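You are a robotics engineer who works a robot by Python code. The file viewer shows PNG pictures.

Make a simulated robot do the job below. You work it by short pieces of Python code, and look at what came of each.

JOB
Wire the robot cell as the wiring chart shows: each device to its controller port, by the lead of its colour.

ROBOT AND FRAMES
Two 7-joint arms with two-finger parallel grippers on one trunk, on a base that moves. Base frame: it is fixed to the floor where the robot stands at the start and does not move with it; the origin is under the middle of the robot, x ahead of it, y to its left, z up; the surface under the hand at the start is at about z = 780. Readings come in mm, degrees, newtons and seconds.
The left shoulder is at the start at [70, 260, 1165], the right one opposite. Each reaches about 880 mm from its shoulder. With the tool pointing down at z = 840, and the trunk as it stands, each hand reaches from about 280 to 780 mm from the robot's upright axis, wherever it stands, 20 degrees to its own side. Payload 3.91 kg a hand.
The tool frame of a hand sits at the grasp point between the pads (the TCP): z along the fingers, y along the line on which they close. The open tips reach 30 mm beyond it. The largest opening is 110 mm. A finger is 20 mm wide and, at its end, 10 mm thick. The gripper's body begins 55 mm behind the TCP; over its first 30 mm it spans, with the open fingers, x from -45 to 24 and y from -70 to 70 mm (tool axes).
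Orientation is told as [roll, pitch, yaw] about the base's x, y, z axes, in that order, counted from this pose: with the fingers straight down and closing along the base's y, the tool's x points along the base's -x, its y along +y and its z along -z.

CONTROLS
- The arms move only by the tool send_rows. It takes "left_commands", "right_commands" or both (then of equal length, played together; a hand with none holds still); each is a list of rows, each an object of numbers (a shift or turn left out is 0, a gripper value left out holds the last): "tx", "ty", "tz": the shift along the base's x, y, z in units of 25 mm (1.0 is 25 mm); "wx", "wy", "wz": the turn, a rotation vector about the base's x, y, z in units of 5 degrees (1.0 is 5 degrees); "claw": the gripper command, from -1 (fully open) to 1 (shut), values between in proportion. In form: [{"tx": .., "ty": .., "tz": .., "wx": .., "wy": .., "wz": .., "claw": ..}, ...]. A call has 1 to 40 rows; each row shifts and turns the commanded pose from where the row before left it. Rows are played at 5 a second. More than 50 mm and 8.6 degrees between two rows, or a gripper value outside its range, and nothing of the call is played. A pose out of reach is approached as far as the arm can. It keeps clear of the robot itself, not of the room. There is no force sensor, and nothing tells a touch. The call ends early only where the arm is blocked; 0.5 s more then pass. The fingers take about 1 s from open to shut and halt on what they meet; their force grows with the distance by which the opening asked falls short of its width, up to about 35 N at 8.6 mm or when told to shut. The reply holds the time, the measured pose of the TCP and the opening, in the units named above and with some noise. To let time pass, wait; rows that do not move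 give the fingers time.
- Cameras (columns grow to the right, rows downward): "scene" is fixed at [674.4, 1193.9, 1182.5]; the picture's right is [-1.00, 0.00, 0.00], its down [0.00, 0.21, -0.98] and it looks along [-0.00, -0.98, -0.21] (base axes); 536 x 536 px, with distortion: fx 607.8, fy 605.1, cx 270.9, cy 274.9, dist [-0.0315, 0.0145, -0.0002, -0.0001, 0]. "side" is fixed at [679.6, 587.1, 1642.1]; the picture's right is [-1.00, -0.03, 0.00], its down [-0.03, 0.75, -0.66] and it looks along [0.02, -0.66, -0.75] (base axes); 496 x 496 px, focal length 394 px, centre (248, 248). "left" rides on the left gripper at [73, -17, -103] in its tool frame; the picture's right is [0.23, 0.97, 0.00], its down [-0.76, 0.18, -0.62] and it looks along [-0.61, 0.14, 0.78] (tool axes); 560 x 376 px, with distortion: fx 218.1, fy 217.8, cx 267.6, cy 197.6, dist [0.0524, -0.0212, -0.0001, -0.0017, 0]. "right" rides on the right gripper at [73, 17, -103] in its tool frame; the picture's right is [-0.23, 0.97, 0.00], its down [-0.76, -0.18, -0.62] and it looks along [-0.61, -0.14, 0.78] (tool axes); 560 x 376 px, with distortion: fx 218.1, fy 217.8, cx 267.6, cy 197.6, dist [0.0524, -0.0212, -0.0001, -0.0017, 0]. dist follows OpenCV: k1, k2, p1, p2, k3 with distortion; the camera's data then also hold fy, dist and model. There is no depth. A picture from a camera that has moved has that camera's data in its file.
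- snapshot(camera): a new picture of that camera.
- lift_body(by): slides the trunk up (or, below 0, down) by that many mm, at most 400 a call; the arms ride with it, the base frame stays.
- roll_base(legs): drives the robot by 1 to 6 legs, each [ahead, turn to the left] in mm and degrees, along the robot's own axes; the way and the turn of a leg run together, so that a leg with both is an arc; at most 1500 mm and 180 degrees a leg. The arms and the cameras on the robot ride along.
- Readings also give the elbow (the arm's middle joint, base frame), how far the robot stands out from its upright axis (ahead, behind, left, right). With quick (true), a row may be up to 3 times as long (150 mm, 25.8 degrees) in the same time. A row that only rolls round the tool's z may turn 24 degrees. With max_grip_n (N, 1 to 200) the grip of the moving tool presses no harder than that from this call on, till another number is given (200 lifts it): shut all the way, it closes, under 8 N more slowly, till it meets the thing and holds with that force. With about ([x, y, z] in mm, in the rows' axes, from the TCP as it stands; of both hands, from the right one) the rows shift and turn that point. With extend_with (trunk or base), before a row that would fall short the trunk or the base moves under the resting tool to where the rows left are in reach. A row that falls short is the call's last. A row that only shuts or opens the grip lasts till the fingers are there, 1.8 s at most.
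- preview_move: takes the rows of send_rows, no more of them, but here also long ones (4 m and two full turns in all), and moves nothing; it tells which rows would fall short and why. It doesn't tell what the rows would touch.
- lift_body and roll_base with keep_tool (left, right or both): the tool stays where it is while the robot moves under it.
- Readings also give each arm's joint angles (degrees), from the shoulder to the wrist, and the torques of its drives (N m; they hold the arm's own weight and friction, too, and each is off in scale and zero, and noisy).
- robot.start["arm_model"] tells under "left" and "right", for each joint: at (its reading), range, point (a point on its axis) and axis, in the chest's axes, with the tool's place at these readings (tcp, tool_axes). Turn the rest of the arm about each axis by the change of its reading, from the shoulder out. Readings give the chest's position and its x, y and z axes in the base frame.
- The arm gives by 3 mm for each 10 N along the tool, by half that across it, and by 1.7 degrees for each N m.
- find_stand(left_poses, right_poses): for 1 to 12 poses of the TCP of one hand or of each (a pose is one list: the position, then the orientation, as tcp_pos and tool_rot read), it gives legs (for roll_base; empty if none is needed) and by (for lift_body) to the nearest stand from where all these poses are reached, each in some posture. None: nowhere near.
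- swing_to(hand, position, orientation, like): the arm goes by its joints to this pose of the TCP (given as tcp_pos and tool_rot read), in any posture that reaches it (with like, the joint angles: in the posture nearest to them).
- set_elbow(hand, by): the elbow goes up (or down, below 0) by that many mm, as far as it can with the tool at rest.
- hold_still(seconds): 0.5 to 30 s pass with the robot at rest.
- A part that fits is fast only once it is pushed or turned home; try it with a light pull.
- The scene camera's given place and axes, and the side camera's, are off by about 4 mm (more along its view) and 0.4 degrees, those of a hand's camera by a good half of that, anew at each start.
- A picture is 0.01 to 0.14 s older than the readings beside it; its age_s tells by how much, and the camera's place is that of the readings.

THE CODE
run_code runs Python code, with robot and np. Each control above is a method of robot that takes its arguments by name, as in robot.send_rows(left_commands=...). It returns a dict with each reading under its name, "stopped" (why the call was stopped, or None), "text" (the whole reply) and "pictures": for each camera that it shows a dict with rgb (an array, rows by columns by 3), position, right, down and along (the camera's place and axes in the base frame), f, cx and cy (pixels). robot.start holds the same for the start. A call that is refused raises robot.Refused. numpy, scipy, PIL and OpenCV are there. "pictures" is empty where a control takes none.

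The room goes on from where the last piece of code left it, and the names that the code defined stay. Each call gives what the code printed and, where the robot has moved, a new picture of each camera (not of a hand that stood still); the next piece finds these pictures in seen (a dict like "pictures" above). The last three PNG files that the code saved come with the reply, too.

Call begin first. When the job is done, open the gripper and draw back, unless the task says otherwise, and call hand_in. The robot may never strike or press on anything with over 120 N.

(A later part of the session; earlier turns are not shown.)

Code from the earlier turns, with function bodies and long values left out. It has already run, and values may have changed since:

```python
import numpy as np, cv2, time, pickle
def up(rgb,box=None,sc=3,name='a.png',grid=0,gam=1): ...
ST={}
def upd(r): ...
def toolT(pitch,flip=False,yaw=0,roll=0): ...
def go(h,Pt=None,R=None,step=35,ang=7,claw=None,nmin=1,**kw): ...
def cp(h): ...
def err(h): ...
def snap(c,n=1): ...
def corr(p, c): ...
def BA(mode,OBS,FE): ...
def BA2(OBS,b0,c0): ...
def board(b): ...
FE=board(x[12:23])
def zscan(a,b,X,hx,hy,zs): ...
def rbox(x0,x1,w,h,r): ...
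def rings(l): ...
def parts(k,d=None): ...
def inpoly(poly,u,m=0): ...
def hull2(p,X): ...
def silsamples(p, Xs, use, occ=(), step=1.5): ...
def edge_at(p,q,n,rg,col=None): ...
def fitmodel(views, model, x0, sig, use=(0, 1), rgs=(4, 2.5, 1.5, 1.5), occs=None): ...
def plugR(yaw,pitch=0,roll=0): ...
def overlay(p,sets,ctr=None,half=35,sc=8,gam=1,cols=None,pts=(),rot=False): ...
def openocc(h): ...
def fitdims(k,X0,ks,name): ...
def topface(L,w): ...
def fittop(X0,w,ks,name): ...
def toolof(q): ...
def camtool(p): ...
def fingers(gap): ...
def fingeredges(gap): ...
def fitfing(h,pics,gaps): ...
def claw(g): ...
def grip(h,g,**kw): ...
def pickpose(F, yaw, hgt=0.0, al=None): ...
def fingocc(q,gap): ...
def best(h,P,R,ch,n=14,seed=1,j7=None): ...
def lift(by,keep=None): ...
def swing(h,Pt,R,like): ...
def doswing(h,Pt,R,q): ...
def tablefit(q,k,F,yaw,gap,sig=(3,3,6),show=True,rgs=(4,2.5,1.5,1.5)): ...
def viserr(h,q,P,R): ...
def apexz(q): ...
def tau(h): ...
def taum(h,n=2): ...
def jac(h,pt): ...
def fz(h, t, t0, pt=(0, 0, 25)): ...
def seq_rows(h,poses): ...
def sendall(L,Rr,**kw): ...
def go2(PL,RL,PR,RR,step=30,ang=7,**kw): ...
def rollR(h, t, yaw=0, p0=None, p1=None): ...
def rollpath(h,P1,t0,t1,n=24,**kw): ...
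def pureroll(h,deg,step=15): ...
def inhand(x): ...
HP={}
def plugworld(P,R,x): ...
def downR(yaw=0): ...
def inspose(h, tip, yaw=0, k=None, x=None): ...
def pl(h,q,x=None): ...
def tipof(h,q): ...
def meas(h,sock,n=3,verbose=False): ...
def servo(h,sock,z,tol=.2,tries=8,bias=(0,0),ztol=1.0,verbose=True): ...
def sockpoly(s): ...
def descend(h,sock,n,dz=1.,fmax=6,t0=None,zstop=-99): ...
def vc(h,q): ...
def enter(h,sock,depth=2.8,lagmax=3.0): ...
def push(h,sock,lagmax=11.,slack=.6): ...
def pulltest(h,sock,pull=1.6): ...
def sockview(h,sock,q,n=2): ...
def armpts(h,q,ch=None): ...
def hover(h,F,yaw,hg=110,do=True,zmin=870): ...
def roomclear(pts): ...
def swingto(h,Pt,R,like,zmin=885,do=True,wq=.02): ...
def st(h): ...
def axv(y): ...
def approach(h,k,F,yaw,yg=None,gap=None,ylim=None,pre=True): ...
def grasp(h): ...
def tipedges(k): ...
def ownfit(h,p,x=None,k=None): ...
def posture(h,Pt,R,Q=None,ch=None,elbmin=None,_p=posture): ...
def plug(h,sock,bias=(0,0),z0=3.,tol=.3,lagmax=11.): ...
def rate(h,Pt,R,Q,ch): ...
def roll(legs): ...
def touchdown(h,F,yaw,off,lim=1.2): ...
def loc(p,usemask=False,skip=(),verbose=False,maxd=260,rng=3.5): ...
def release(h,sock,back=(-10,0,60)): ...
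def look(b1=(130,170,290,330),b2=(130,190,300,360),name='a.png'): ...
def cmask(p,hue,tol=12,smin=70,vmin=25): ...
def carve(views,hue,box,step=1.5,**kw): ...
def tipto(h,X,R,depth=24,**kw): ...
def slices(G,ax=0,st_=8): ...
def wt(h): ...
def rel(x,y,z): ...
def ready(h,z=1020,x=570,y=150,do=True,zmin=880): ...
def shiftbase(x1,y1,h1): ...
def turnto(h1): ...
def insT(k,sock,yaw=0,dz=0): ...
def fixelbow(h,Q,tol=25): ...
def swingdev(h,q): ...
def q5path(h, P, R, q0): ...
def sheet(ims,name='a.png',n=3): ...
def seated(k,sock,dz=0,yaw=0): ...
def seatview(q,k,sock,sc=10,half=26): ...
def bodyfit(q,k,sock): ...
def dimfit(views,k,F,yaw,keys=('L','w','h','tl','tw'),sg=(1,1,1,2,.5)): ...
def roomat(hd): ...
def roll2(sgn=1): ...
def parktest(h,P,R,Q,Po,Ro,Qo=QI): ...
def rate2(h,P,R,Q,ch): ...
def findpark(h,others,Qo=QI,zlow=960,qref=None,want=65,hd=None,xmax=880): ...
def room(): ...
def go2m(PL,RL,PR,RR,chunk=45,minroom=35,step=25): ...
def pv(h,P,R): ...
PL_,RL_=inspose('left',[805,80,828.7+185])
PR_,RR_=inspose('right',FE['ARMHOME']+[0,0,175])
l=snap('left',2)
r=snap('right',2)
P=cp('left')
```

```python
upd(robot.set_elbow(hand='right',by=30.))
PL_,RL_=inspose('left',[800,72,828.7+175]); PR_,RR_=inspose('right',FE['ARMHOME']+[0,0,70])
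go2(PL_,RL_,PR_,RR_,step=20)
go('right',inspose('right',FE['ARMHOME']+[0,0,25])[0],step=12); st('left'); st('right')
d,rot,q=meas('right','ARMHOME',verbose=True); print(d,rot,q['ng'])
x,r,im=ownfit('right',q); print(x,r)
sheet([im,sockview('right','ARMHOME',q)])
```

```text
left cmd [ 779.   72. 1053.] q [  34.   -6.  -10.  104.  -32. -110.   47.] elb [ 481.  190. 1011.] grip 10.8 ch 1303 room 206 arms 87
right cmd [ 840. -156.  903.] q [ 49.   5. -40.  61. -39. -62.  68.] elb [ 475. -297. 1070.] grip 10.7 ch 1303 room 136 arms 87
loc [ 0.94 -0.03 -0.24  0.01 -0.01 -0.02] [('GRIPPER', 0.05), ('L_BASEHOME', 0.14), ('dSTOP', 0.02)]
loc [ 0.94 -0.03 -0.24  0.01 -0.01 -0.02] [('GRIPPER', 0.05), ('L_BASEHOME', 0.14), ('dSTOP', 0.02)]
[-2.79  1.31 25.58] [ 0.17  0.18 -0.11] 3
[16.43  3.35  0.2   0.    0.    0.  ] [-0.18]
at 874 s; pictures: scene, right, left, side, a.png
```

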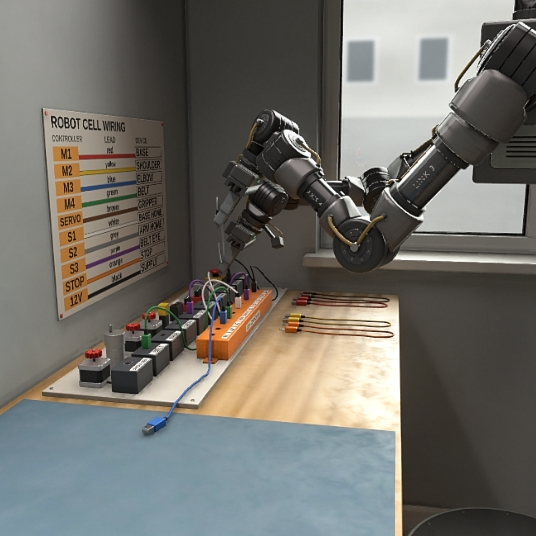

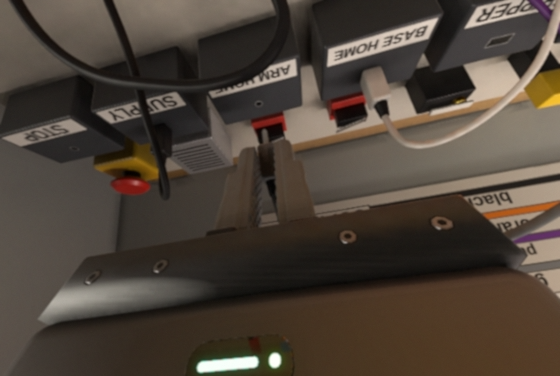

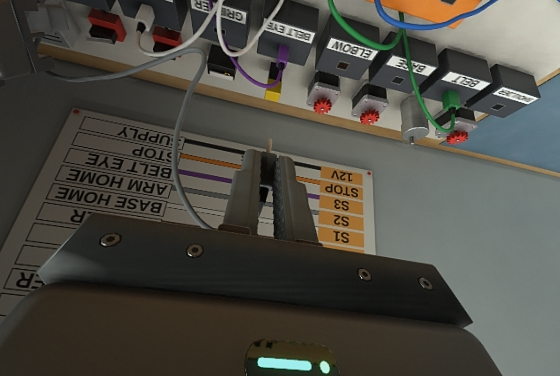

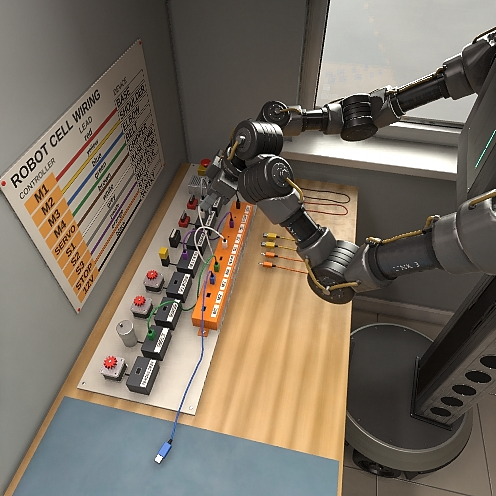

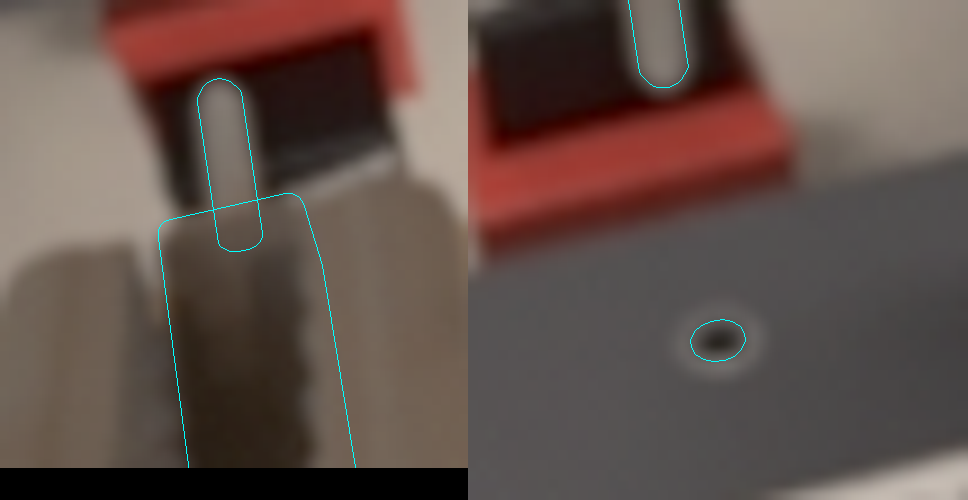

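```python
HP['right']['x'][0]=16.2
ok=plug('right','ARMHOME'); st('right')
```

```text
servo [ 0.12 -0.32 10.85] [ 0.14  0.22 -0.08] 3
 servo [-0.98  0.48  2.04] [ 0.15  0.18 -0.12] 3
 servo [0.93 0.65 3.67] [ 0.11  0.11 -0.13] 3
 servo [ 0.36 -0.59  3.39] [ 0.11  0.16 -0.13] 3
 servo [-0.53 -0.89  2.96] [ 0.15  0.09 -0.09] 3
 servo [0.39 0.14 2.75] [ 0.12  0.13 -0.12] 3
 servo [-0.37  0.05  2.49] [ 0.19  0.16 -0.08] 3
 enter (0.2 0.0 1.1|-0.3) (-0.1 0.0 1.2|0.8) (-0.0 -0.1 -0.1|0.5) (0.5 -0.0 -1.5|0.1) (0.4 -0.1 -1.7|0.9) (0.7 -0.0 -1.9|1.7) (-0.1 -0.0 -3.0|1.6)
few features
 push (-0.0 0.0 -4.1|1.9) (-0.0 0.0 -5.2|2.3) (0.1 0.1 -7.5|1.6) (0.1 0.1 -7.9|2.7) (0.0 0.1 -8.6|3.4) (0.2 0.1 -9.0|4.4) (-0.1 -0.1 -9.2|5.7) (-0.3 -0.2 -9.7|6.7) (-0.5 -0.3 -12.1|5.8) (0.6 0.4 -14.2|5.2)
ARMHOME NOT seated 10.7
right cmd [ 843. -157.  863.] q [ 48.   4. -45.  55. -32. -56.  64.] elb [ 473. -294. 1066.] grip 10.7 ch 1303 room 134 arms 106
at 886 s; pictures: scene, right, side, a.png
```

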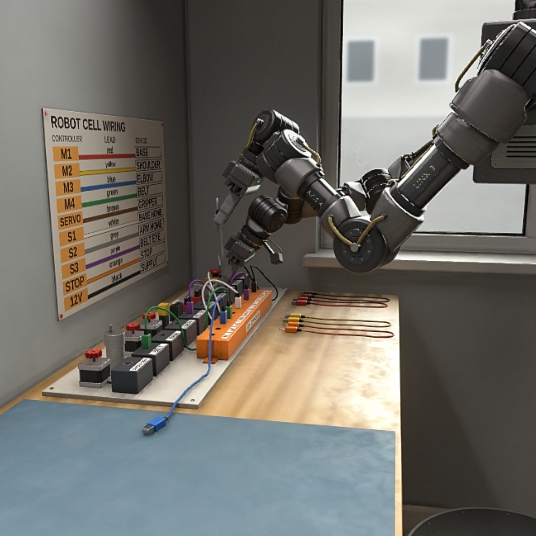

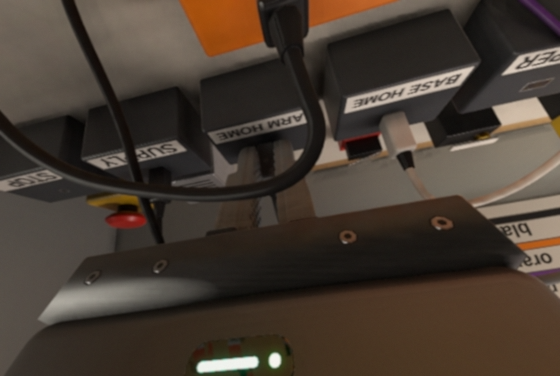

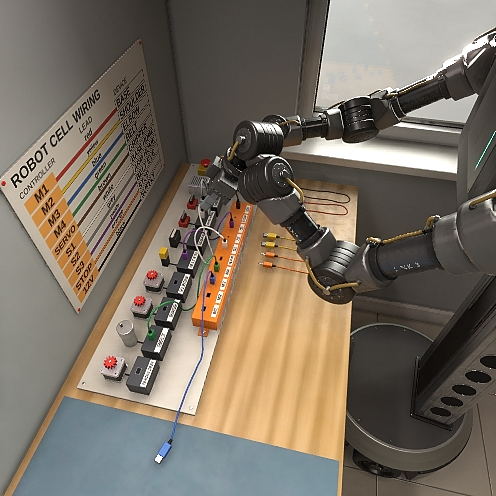

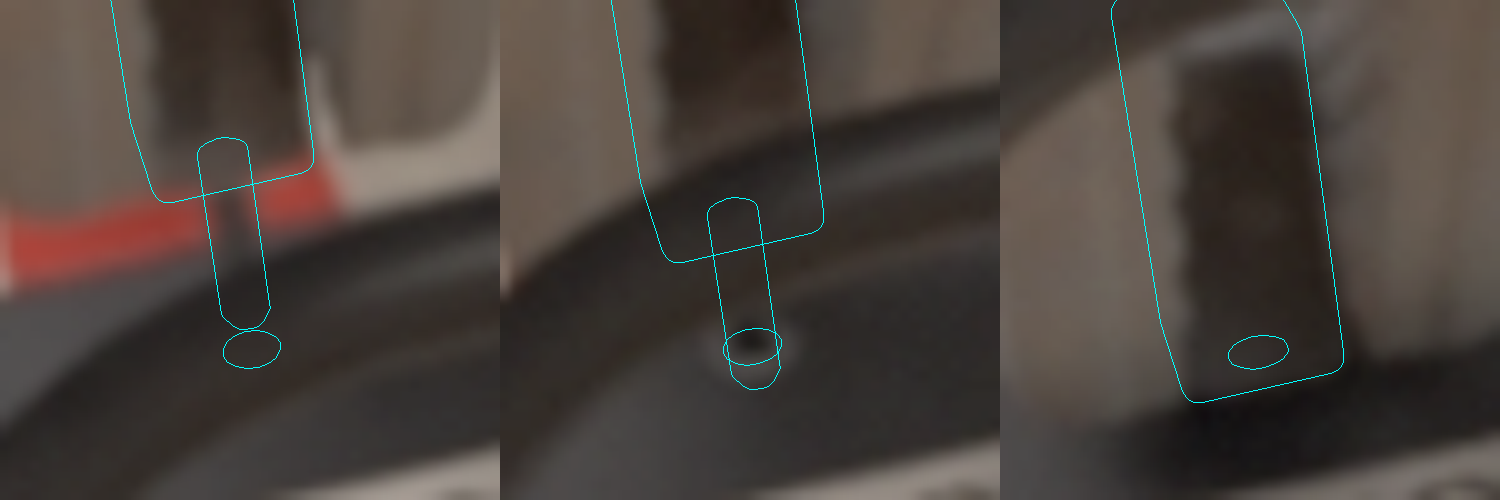

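```python
def repush(h,sock,n=6):
    o=HP[h]['o']; log=[]
    for i in range(n):
        go(h,cp(h)-[0,0,1.5],check=False); d,rot,q=meas(h,sock,3); lag=vc(h,q)[2]-o[2]; log.append('(%.1f %.1f %.1f|%.1f n%d)'%(*d,lag,q['ng']))
        if lag>8: break
    print(*log); return q
q=repush('right','ARMHOME'); im=sockview('right','ARMHOME',q,1)
ok,q=pulltest('right','ARMHOME'); print(ok); sheet([im,sockview('right','ARMHOME',q,1)])
```

```text
(0.0 0.0 -14.0|2.9 n1) (-0.2 -0.1 -13.9|4.4 n1) (-0.1 -0.0 -14.1|5.6 n1) (-0.1 -0.0 -14.4|6.9 n1) (-0.1 -0.1 -14.3|8.4 n1)
 pull: depth 14.29 14.77 13.40  force -7.3 [ -1.29  -0.77 -13.4 ]
False
at 890 s; pictures: scene, side, a.png
```

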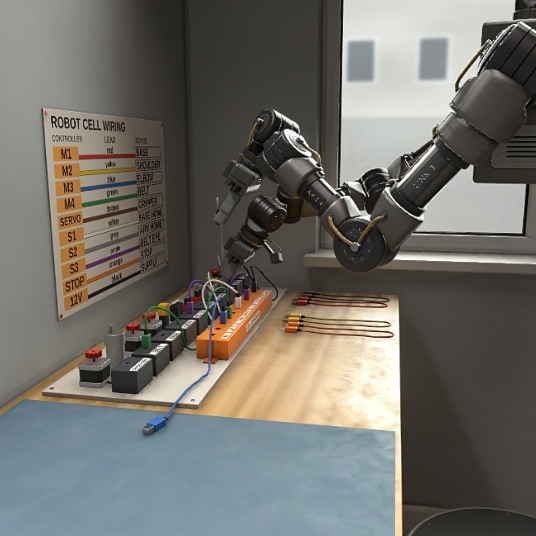

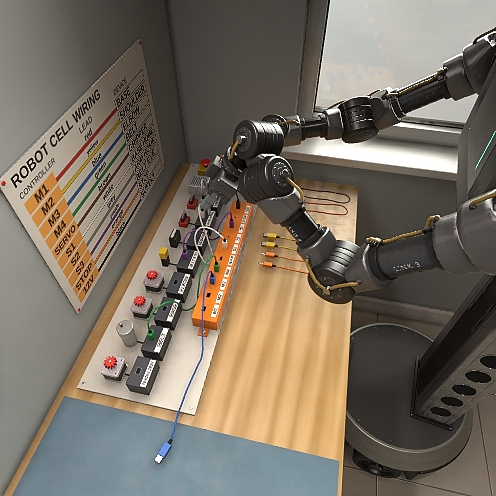

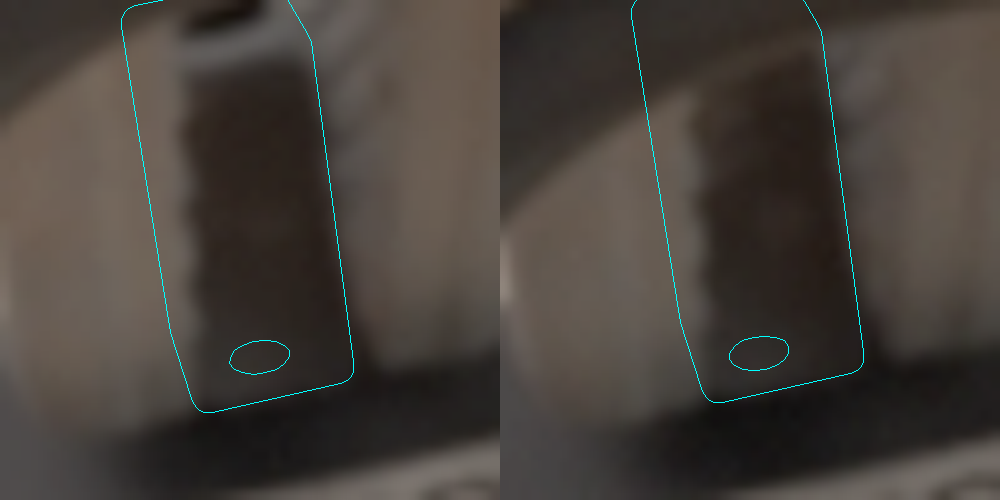

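```python
q=repush('right','ARMHOME'); lag=vc('right',q)[2]-HP['right']['o'][2]
go('right',cp('right')+[0,0,lag-1.5],step=3,check=False)
release('right','ARMHOME',back=(-5,0,45)); q=loc(snap('right',3),verbose=True)
sheet([seatview(q,'J','ARMHOME'),seatview(q,'J','BASEHOME'),seatview(q,'B','SUPPLY'),np.array(up(q['rgb'][::-1,::-1],(0,150,560,376),2.6,None,gam=.7))])
go('right',cp('right')+[-10,-10,40],step=20); st('right')
```

```text
(-0.6 -0.4 -14.1|2.7 n1) (0.2 0.1 -14.5|3.8 n1) (0.2 0.1 -14.5|5.2 n1) (0.2 0.1 -14.5|6.7 n1) (0.3 0.1 -14.5|8.1 n1)
loc [ 0.17 -0.46  0.04  0.01 -0.01 -0.04] [('GRIPPER', 0.04), ('L_BASEHOME', 0.15), ('L_ARMHOME', 0.07), ('L_dSTOP', 0.01)]
right cmd [ 820. -167.  965.] q [ 46.   3. -24.  72. -57. -76.  73.] elb [ 471. -290. 1061.] grip 18.8 ch 1303 room 131 arms 83
at 897 s; pictures: scene, right, side, a.png
```

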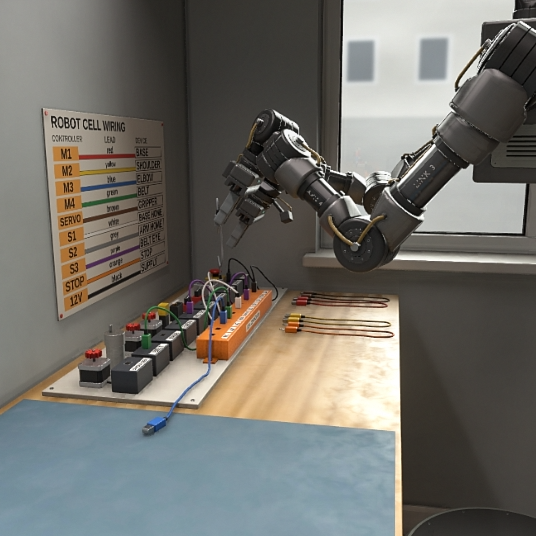

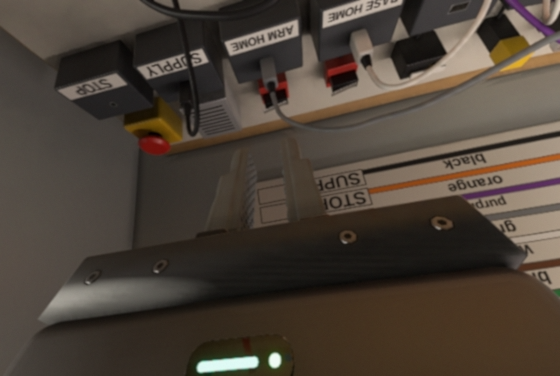

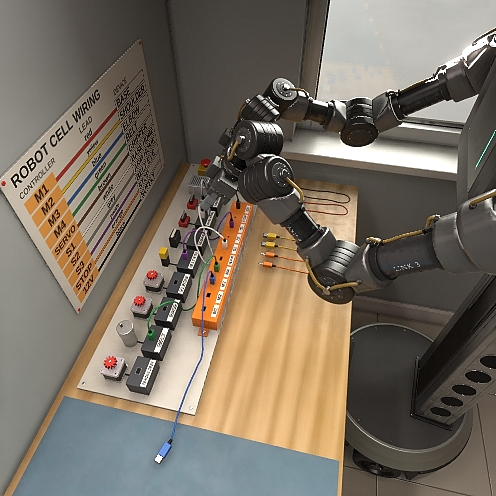

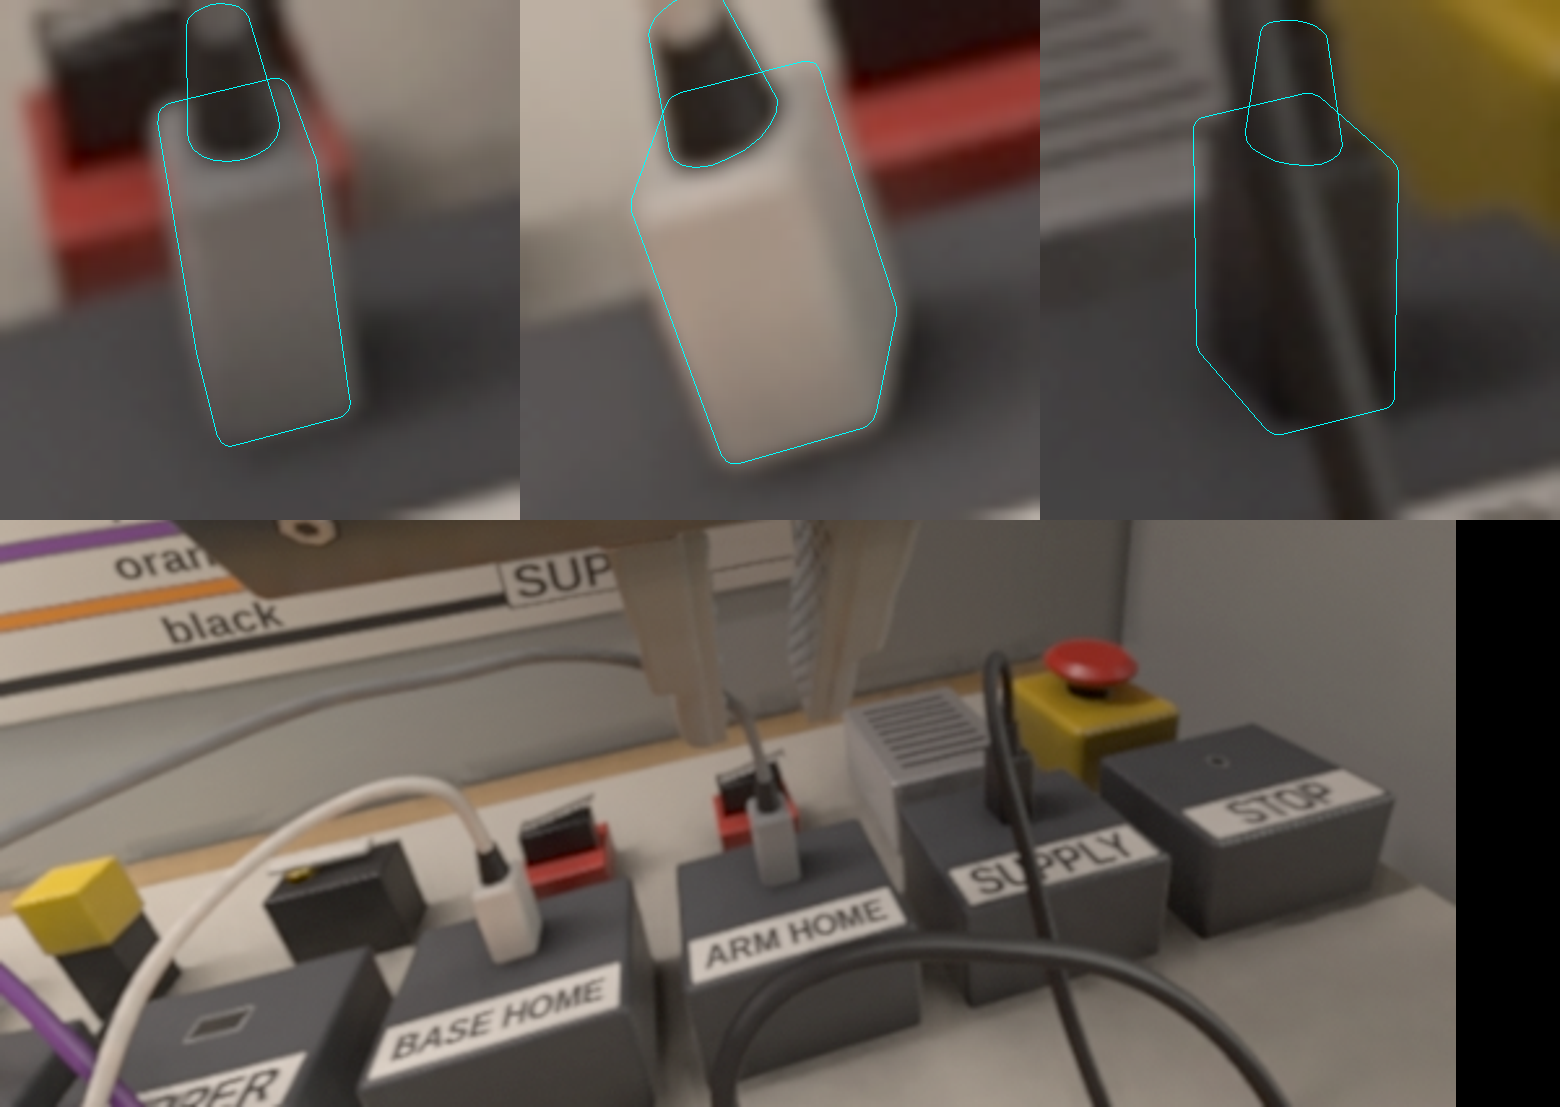

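```python
pk=findpark('right',[inspose('left',FE['S2']+[0,0,dz]) for dz in(0,100)]+[inspose('left',[800,-60,980])]); swingto('right',*pk)
go('left',inspose('left',[792,-35,828.7+150])[0],step=20); upd(robot.hold_still(seconds=.5)); st('left')
l=snap('left',3); up(l['rgb'][::-1,::-1],(140,120,560,376),3,'b.png',gam=.7)
look((170,150,280,260),(180,220,290,330))
```

```text
park [ 53.   9. -19.  70. -56. -84.  73.] [ 65.  65. 990. 880.] [ 849. -303. 1029.]
swing right [ 53.   9. -19.  70. -56. -84.  73.] ikerr 0.0 low 924 overboard 924 gap 83 room 65
right cmd [ 849. -303. 1029.] q [ 53.   9. -18.  70. -55. -84.  72.] elb [ 487. -340. 1099.] grip 18.8 ch 1303 room 64 arms 186
left cmd [ 771.  -35. 1028.] q [  40.   -7.  -29.   90.  -29. -104.   64.] elb [ 502.  171. 1035.] grip 10.8 ch 1304 room 214 arms 91
at 901 s; pictures: scene, right, left, side, b.png, a.png
```

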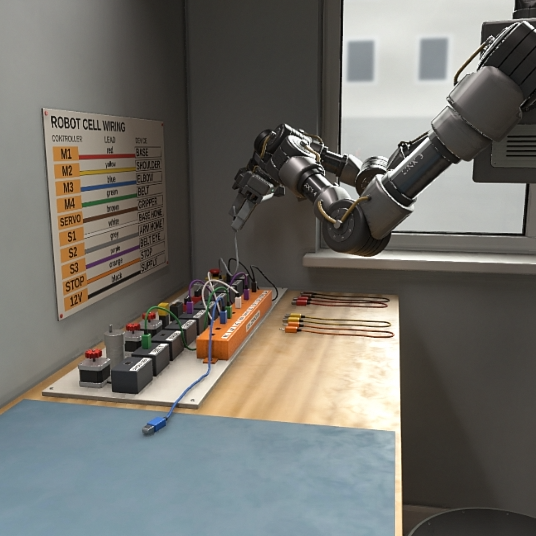

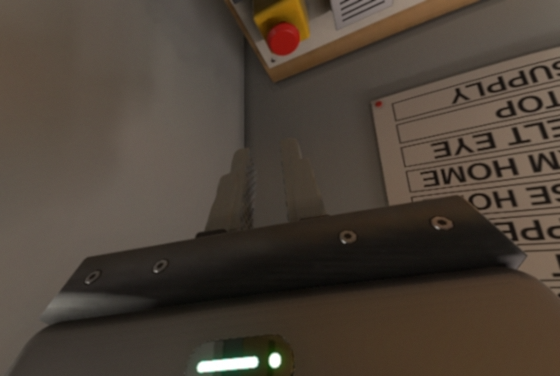

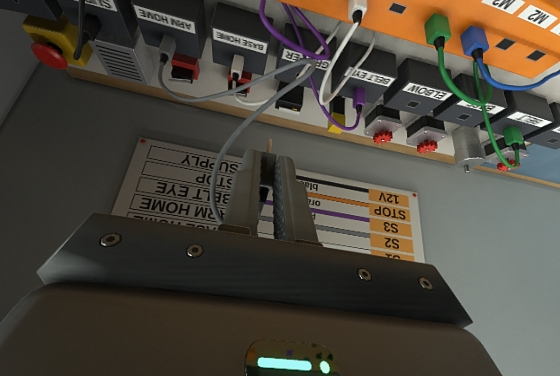

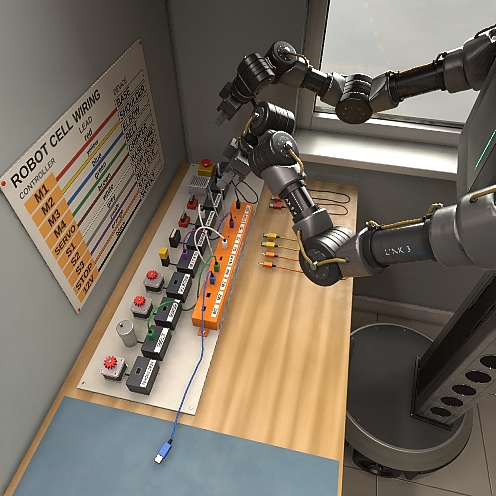

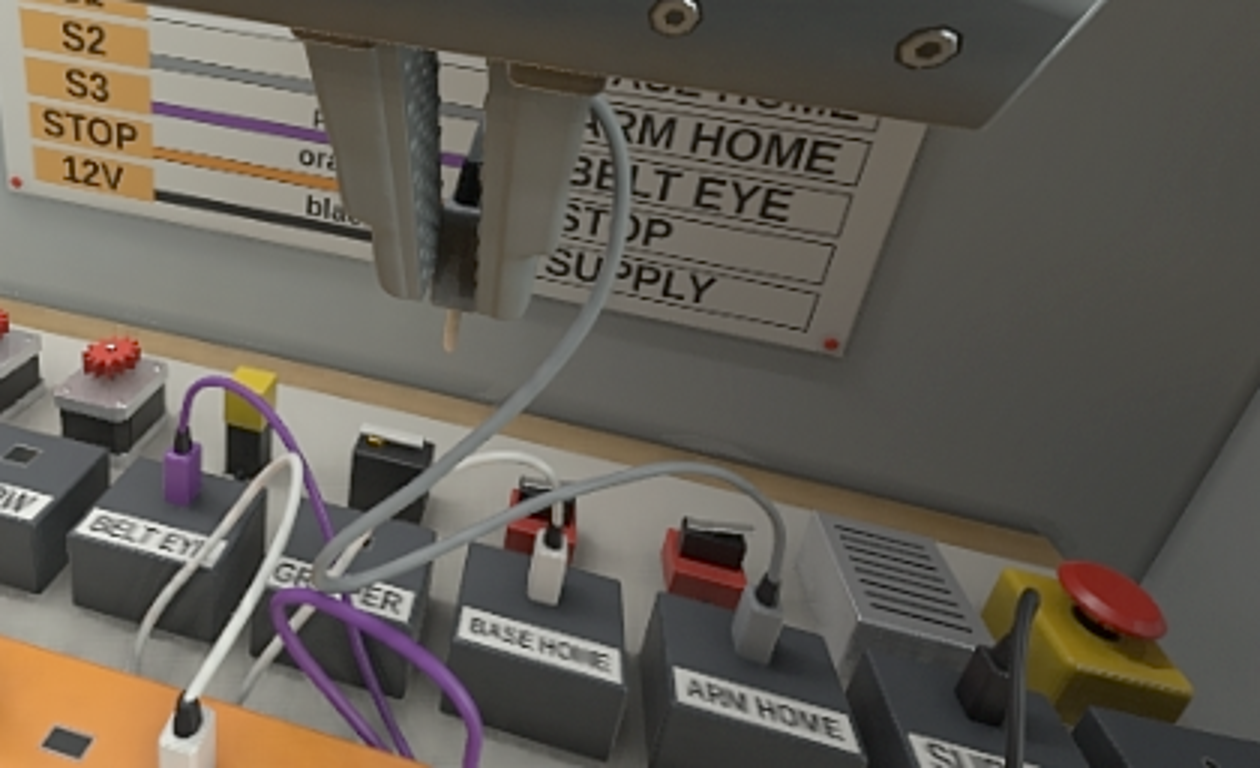

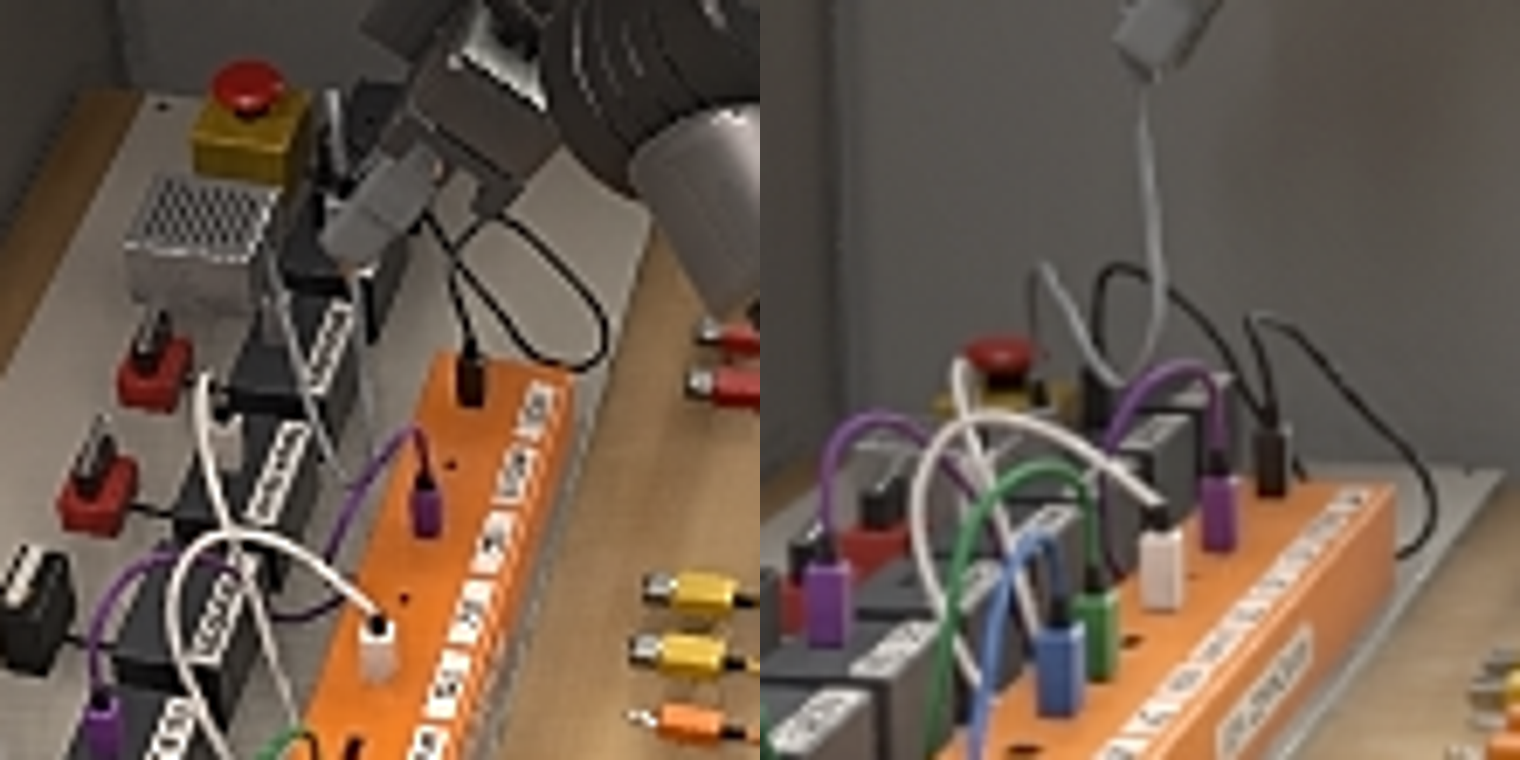

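```python
go('left',inspose('left',[806,-50,828.7+125])[0],step=15); upd(robot.hold_still(seconds=.5)); s1=snap('side',2); l1=snap('left',2)
go('left',inspose('left',[803,-45,828.7+85])[0],step=10); upd(robot.hold_still(seconds=.5)); st('left')
l=snap('left',3); sheet([np.array(up(a['rgb'][::-1,::-1],(160,150,480,376),3,None,gam=.7)) for a in(l1,l)],'b.png')
look((170,150,280,260),(180,220,290,330))
```

```text
left cmd [782. -45. 963.] q [ 40.  -3. -38.  82. -26. -93.  70.] elb [ 510.  195. 1033.] grip 10.8 ch 1304 room 200 arms 89
at 904 s; pictures: scene, left, side, b.png, a.png
```

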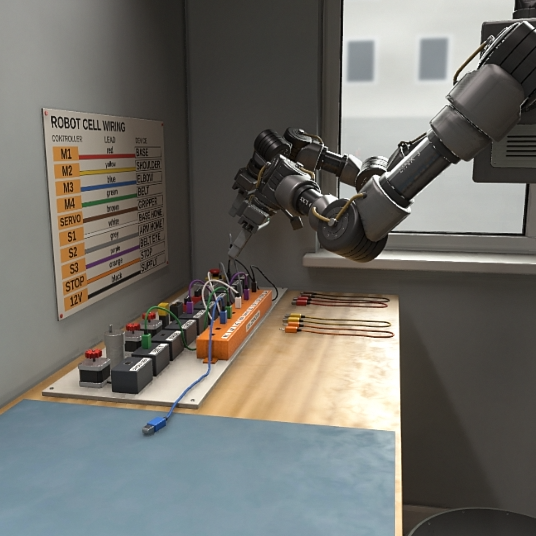

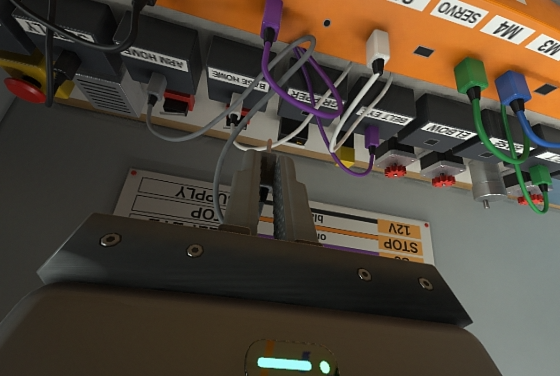

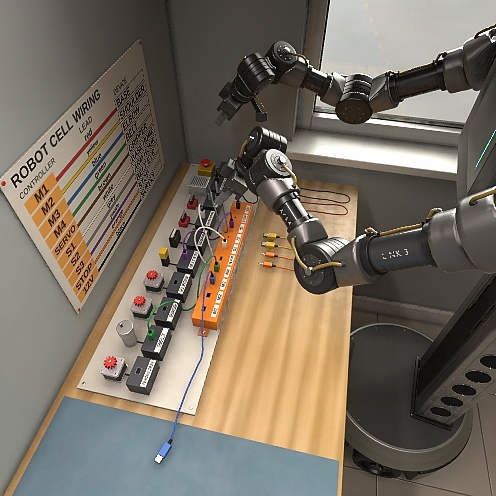

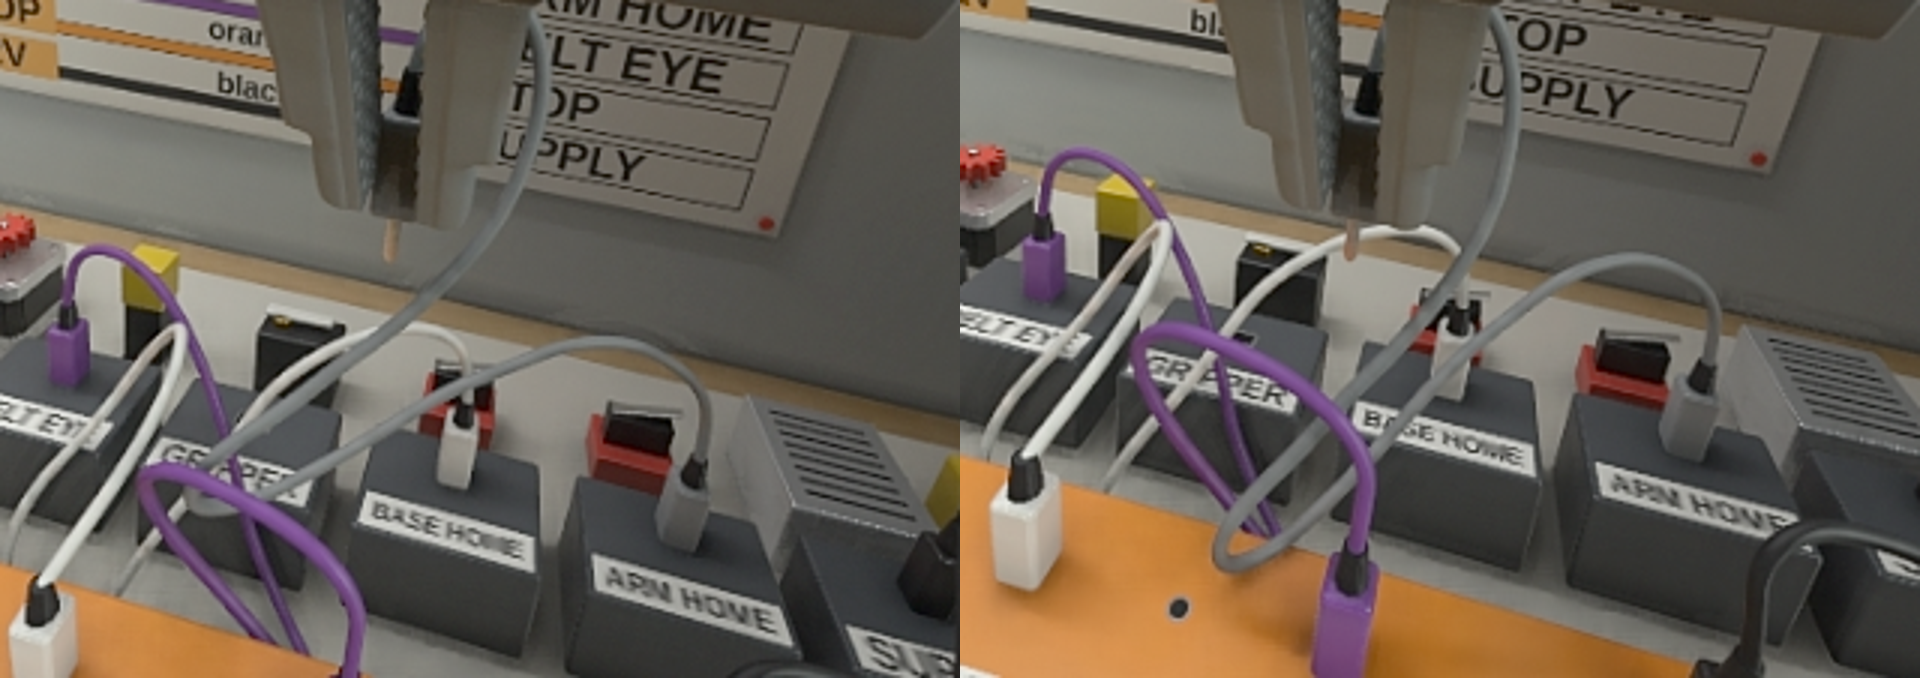

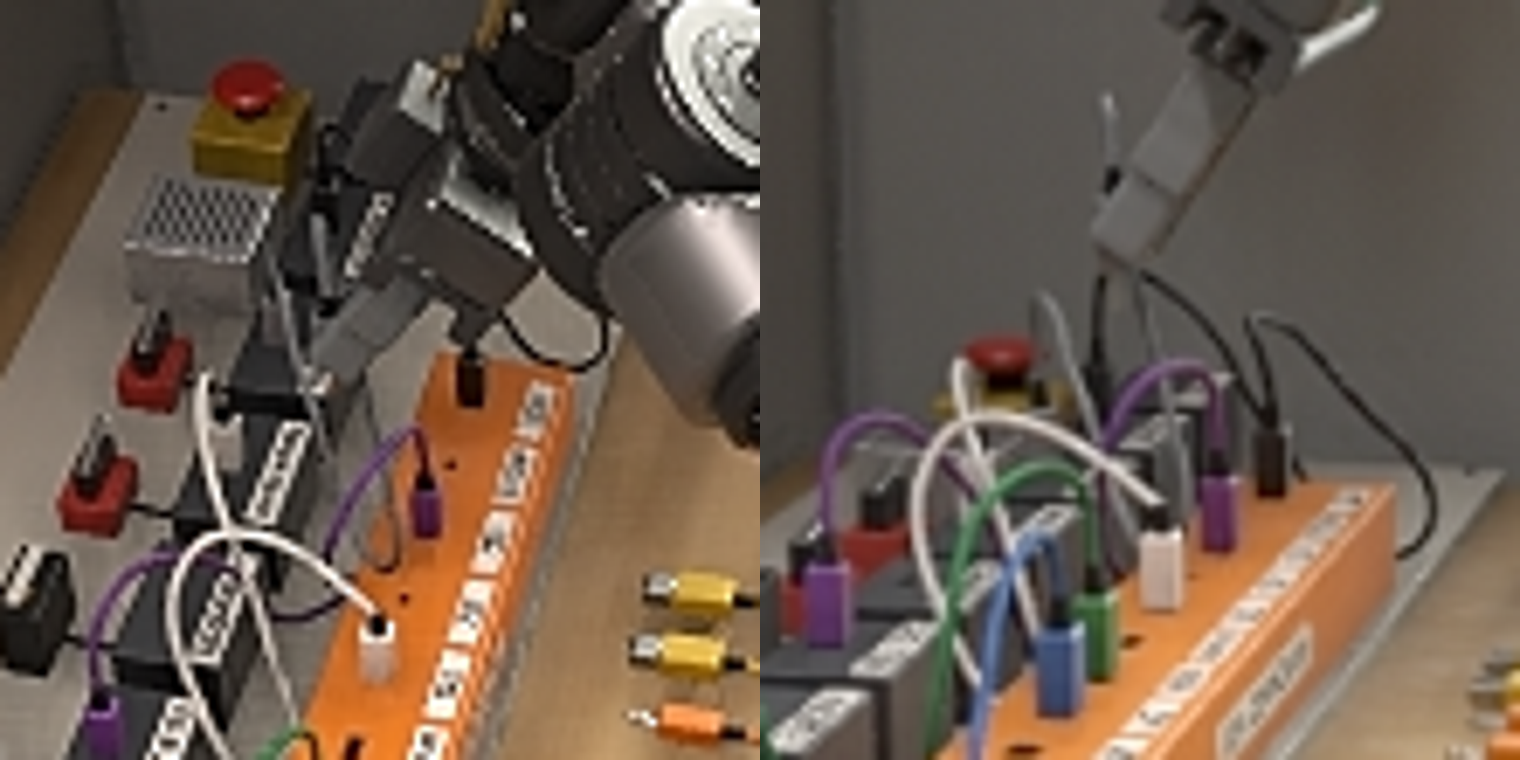

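```python
go('left',inspose('left',[803,-45,828.7+135])[0],step=12)
go('left',inspose('left',[772,5,828.7+130])[0],step=15); upd(robot.hold_still(seconds=.5)); s1=snap('side',2); l1=snap('left',2)
go('left',inspose('left',[772,5,828.7+95])[0],step=10); upd(robot.hold_still(seconds=.5)); st('left')
l=snap('left',3); sheet([np.array(up(a['rgb'][::-1,::-1],(200,150,520,376),3,None,gam=.7)) for a in(l1,l)],'b.png')
look((170,150,280,260),(180,220,290,330))
```

```text
left cmd [751.   5. 973.] q [  32.   -2.  -28.   96.  -34. -100.   68.] elb [474. 213. 999.] grip 10.8 ch 1304 room 232 arms 142
at 909 s; pictures: scene, left, side, b.png, a.png
```

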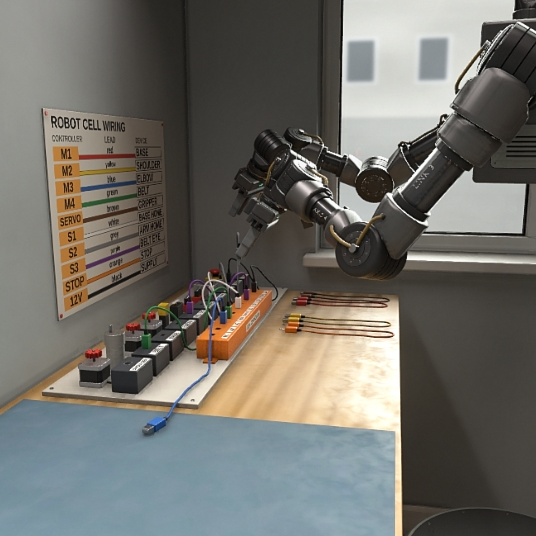

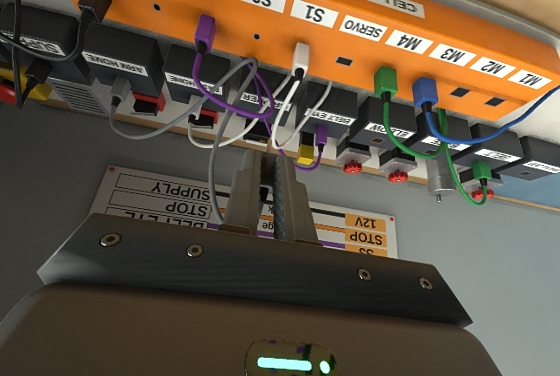

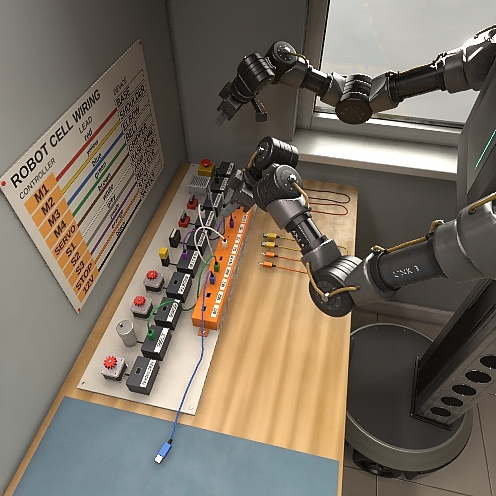

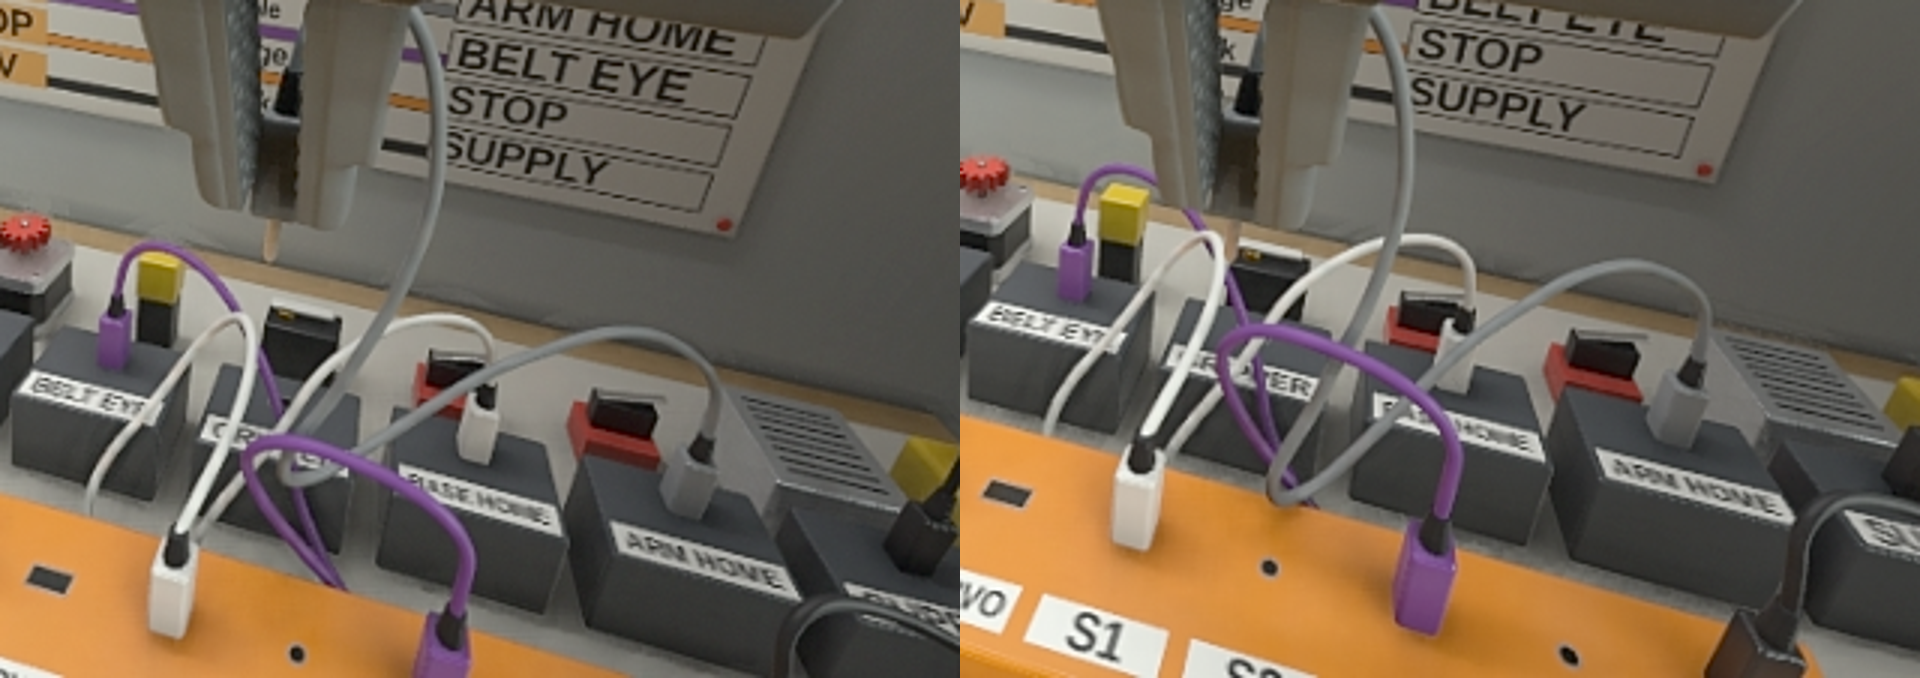

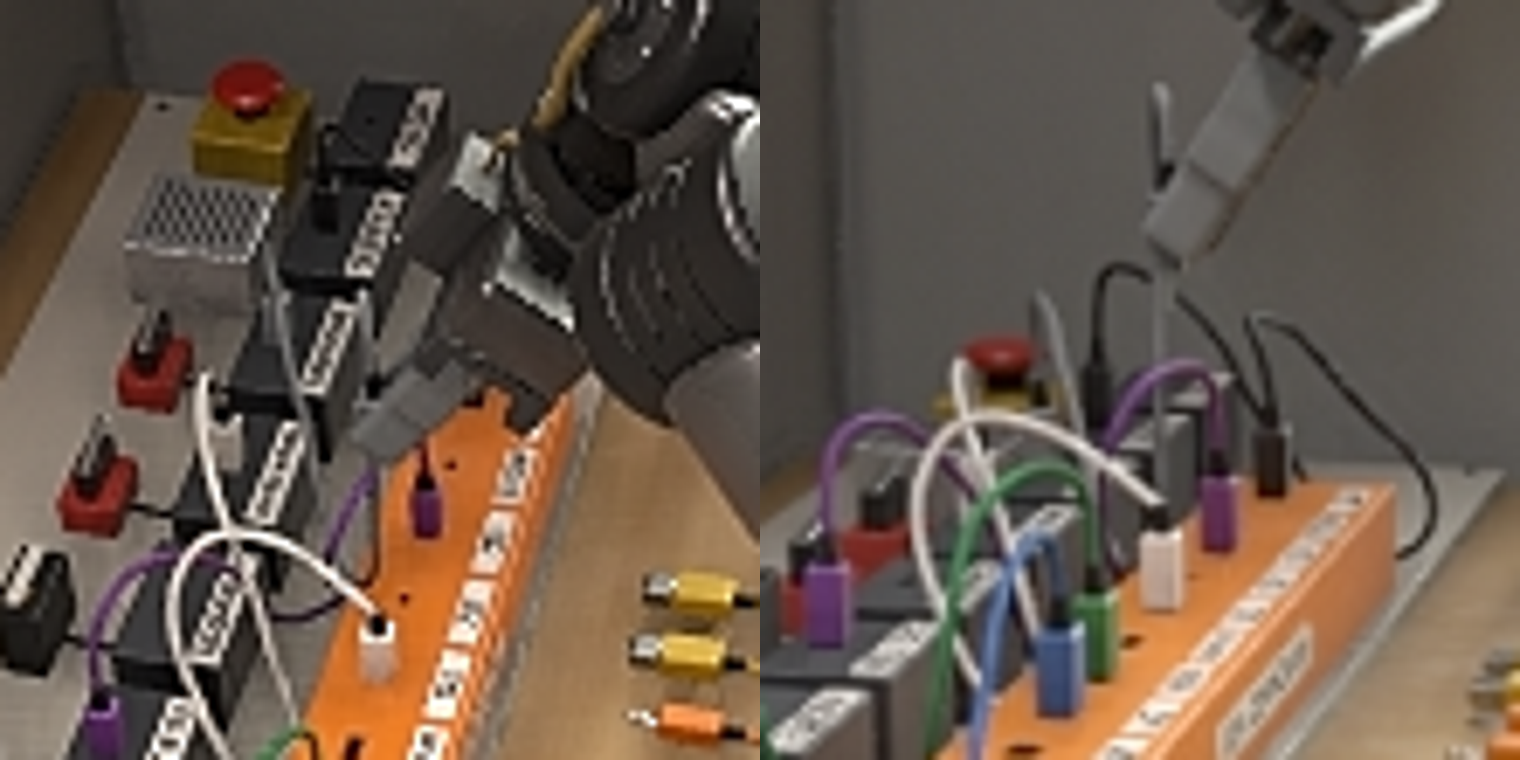

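```python
go('left',*inspose('left',[785,10,828.7+100],22),step=10); upd(robot.hold_still(seconds=.5)); s1=snap('side',2); l1=snap('left',2)
go('left',*inspose('left',[783,8,828.7+78],22),step=8); upd(robot.hold_still(seconds=.5)); st('left')
l=snap('left',3); sheet([np.array(up(a['rgb'][::-1,::-1],(200,150,520,376),3,None,gam=.7)) for a in(l1,l)],'b.png')
look((170,150,280,260),(180,220,290,330))
```

```text
left cmd [763.  -0. 956.] q [  40.   -1.  -41.   85.  -24. -105.   89.] elb [ 506.  208. 1028.] grip 10.8 ch 1304 room 222 arms 118
at 913 s; pictures: scene, left, side, b.png, a.png
```

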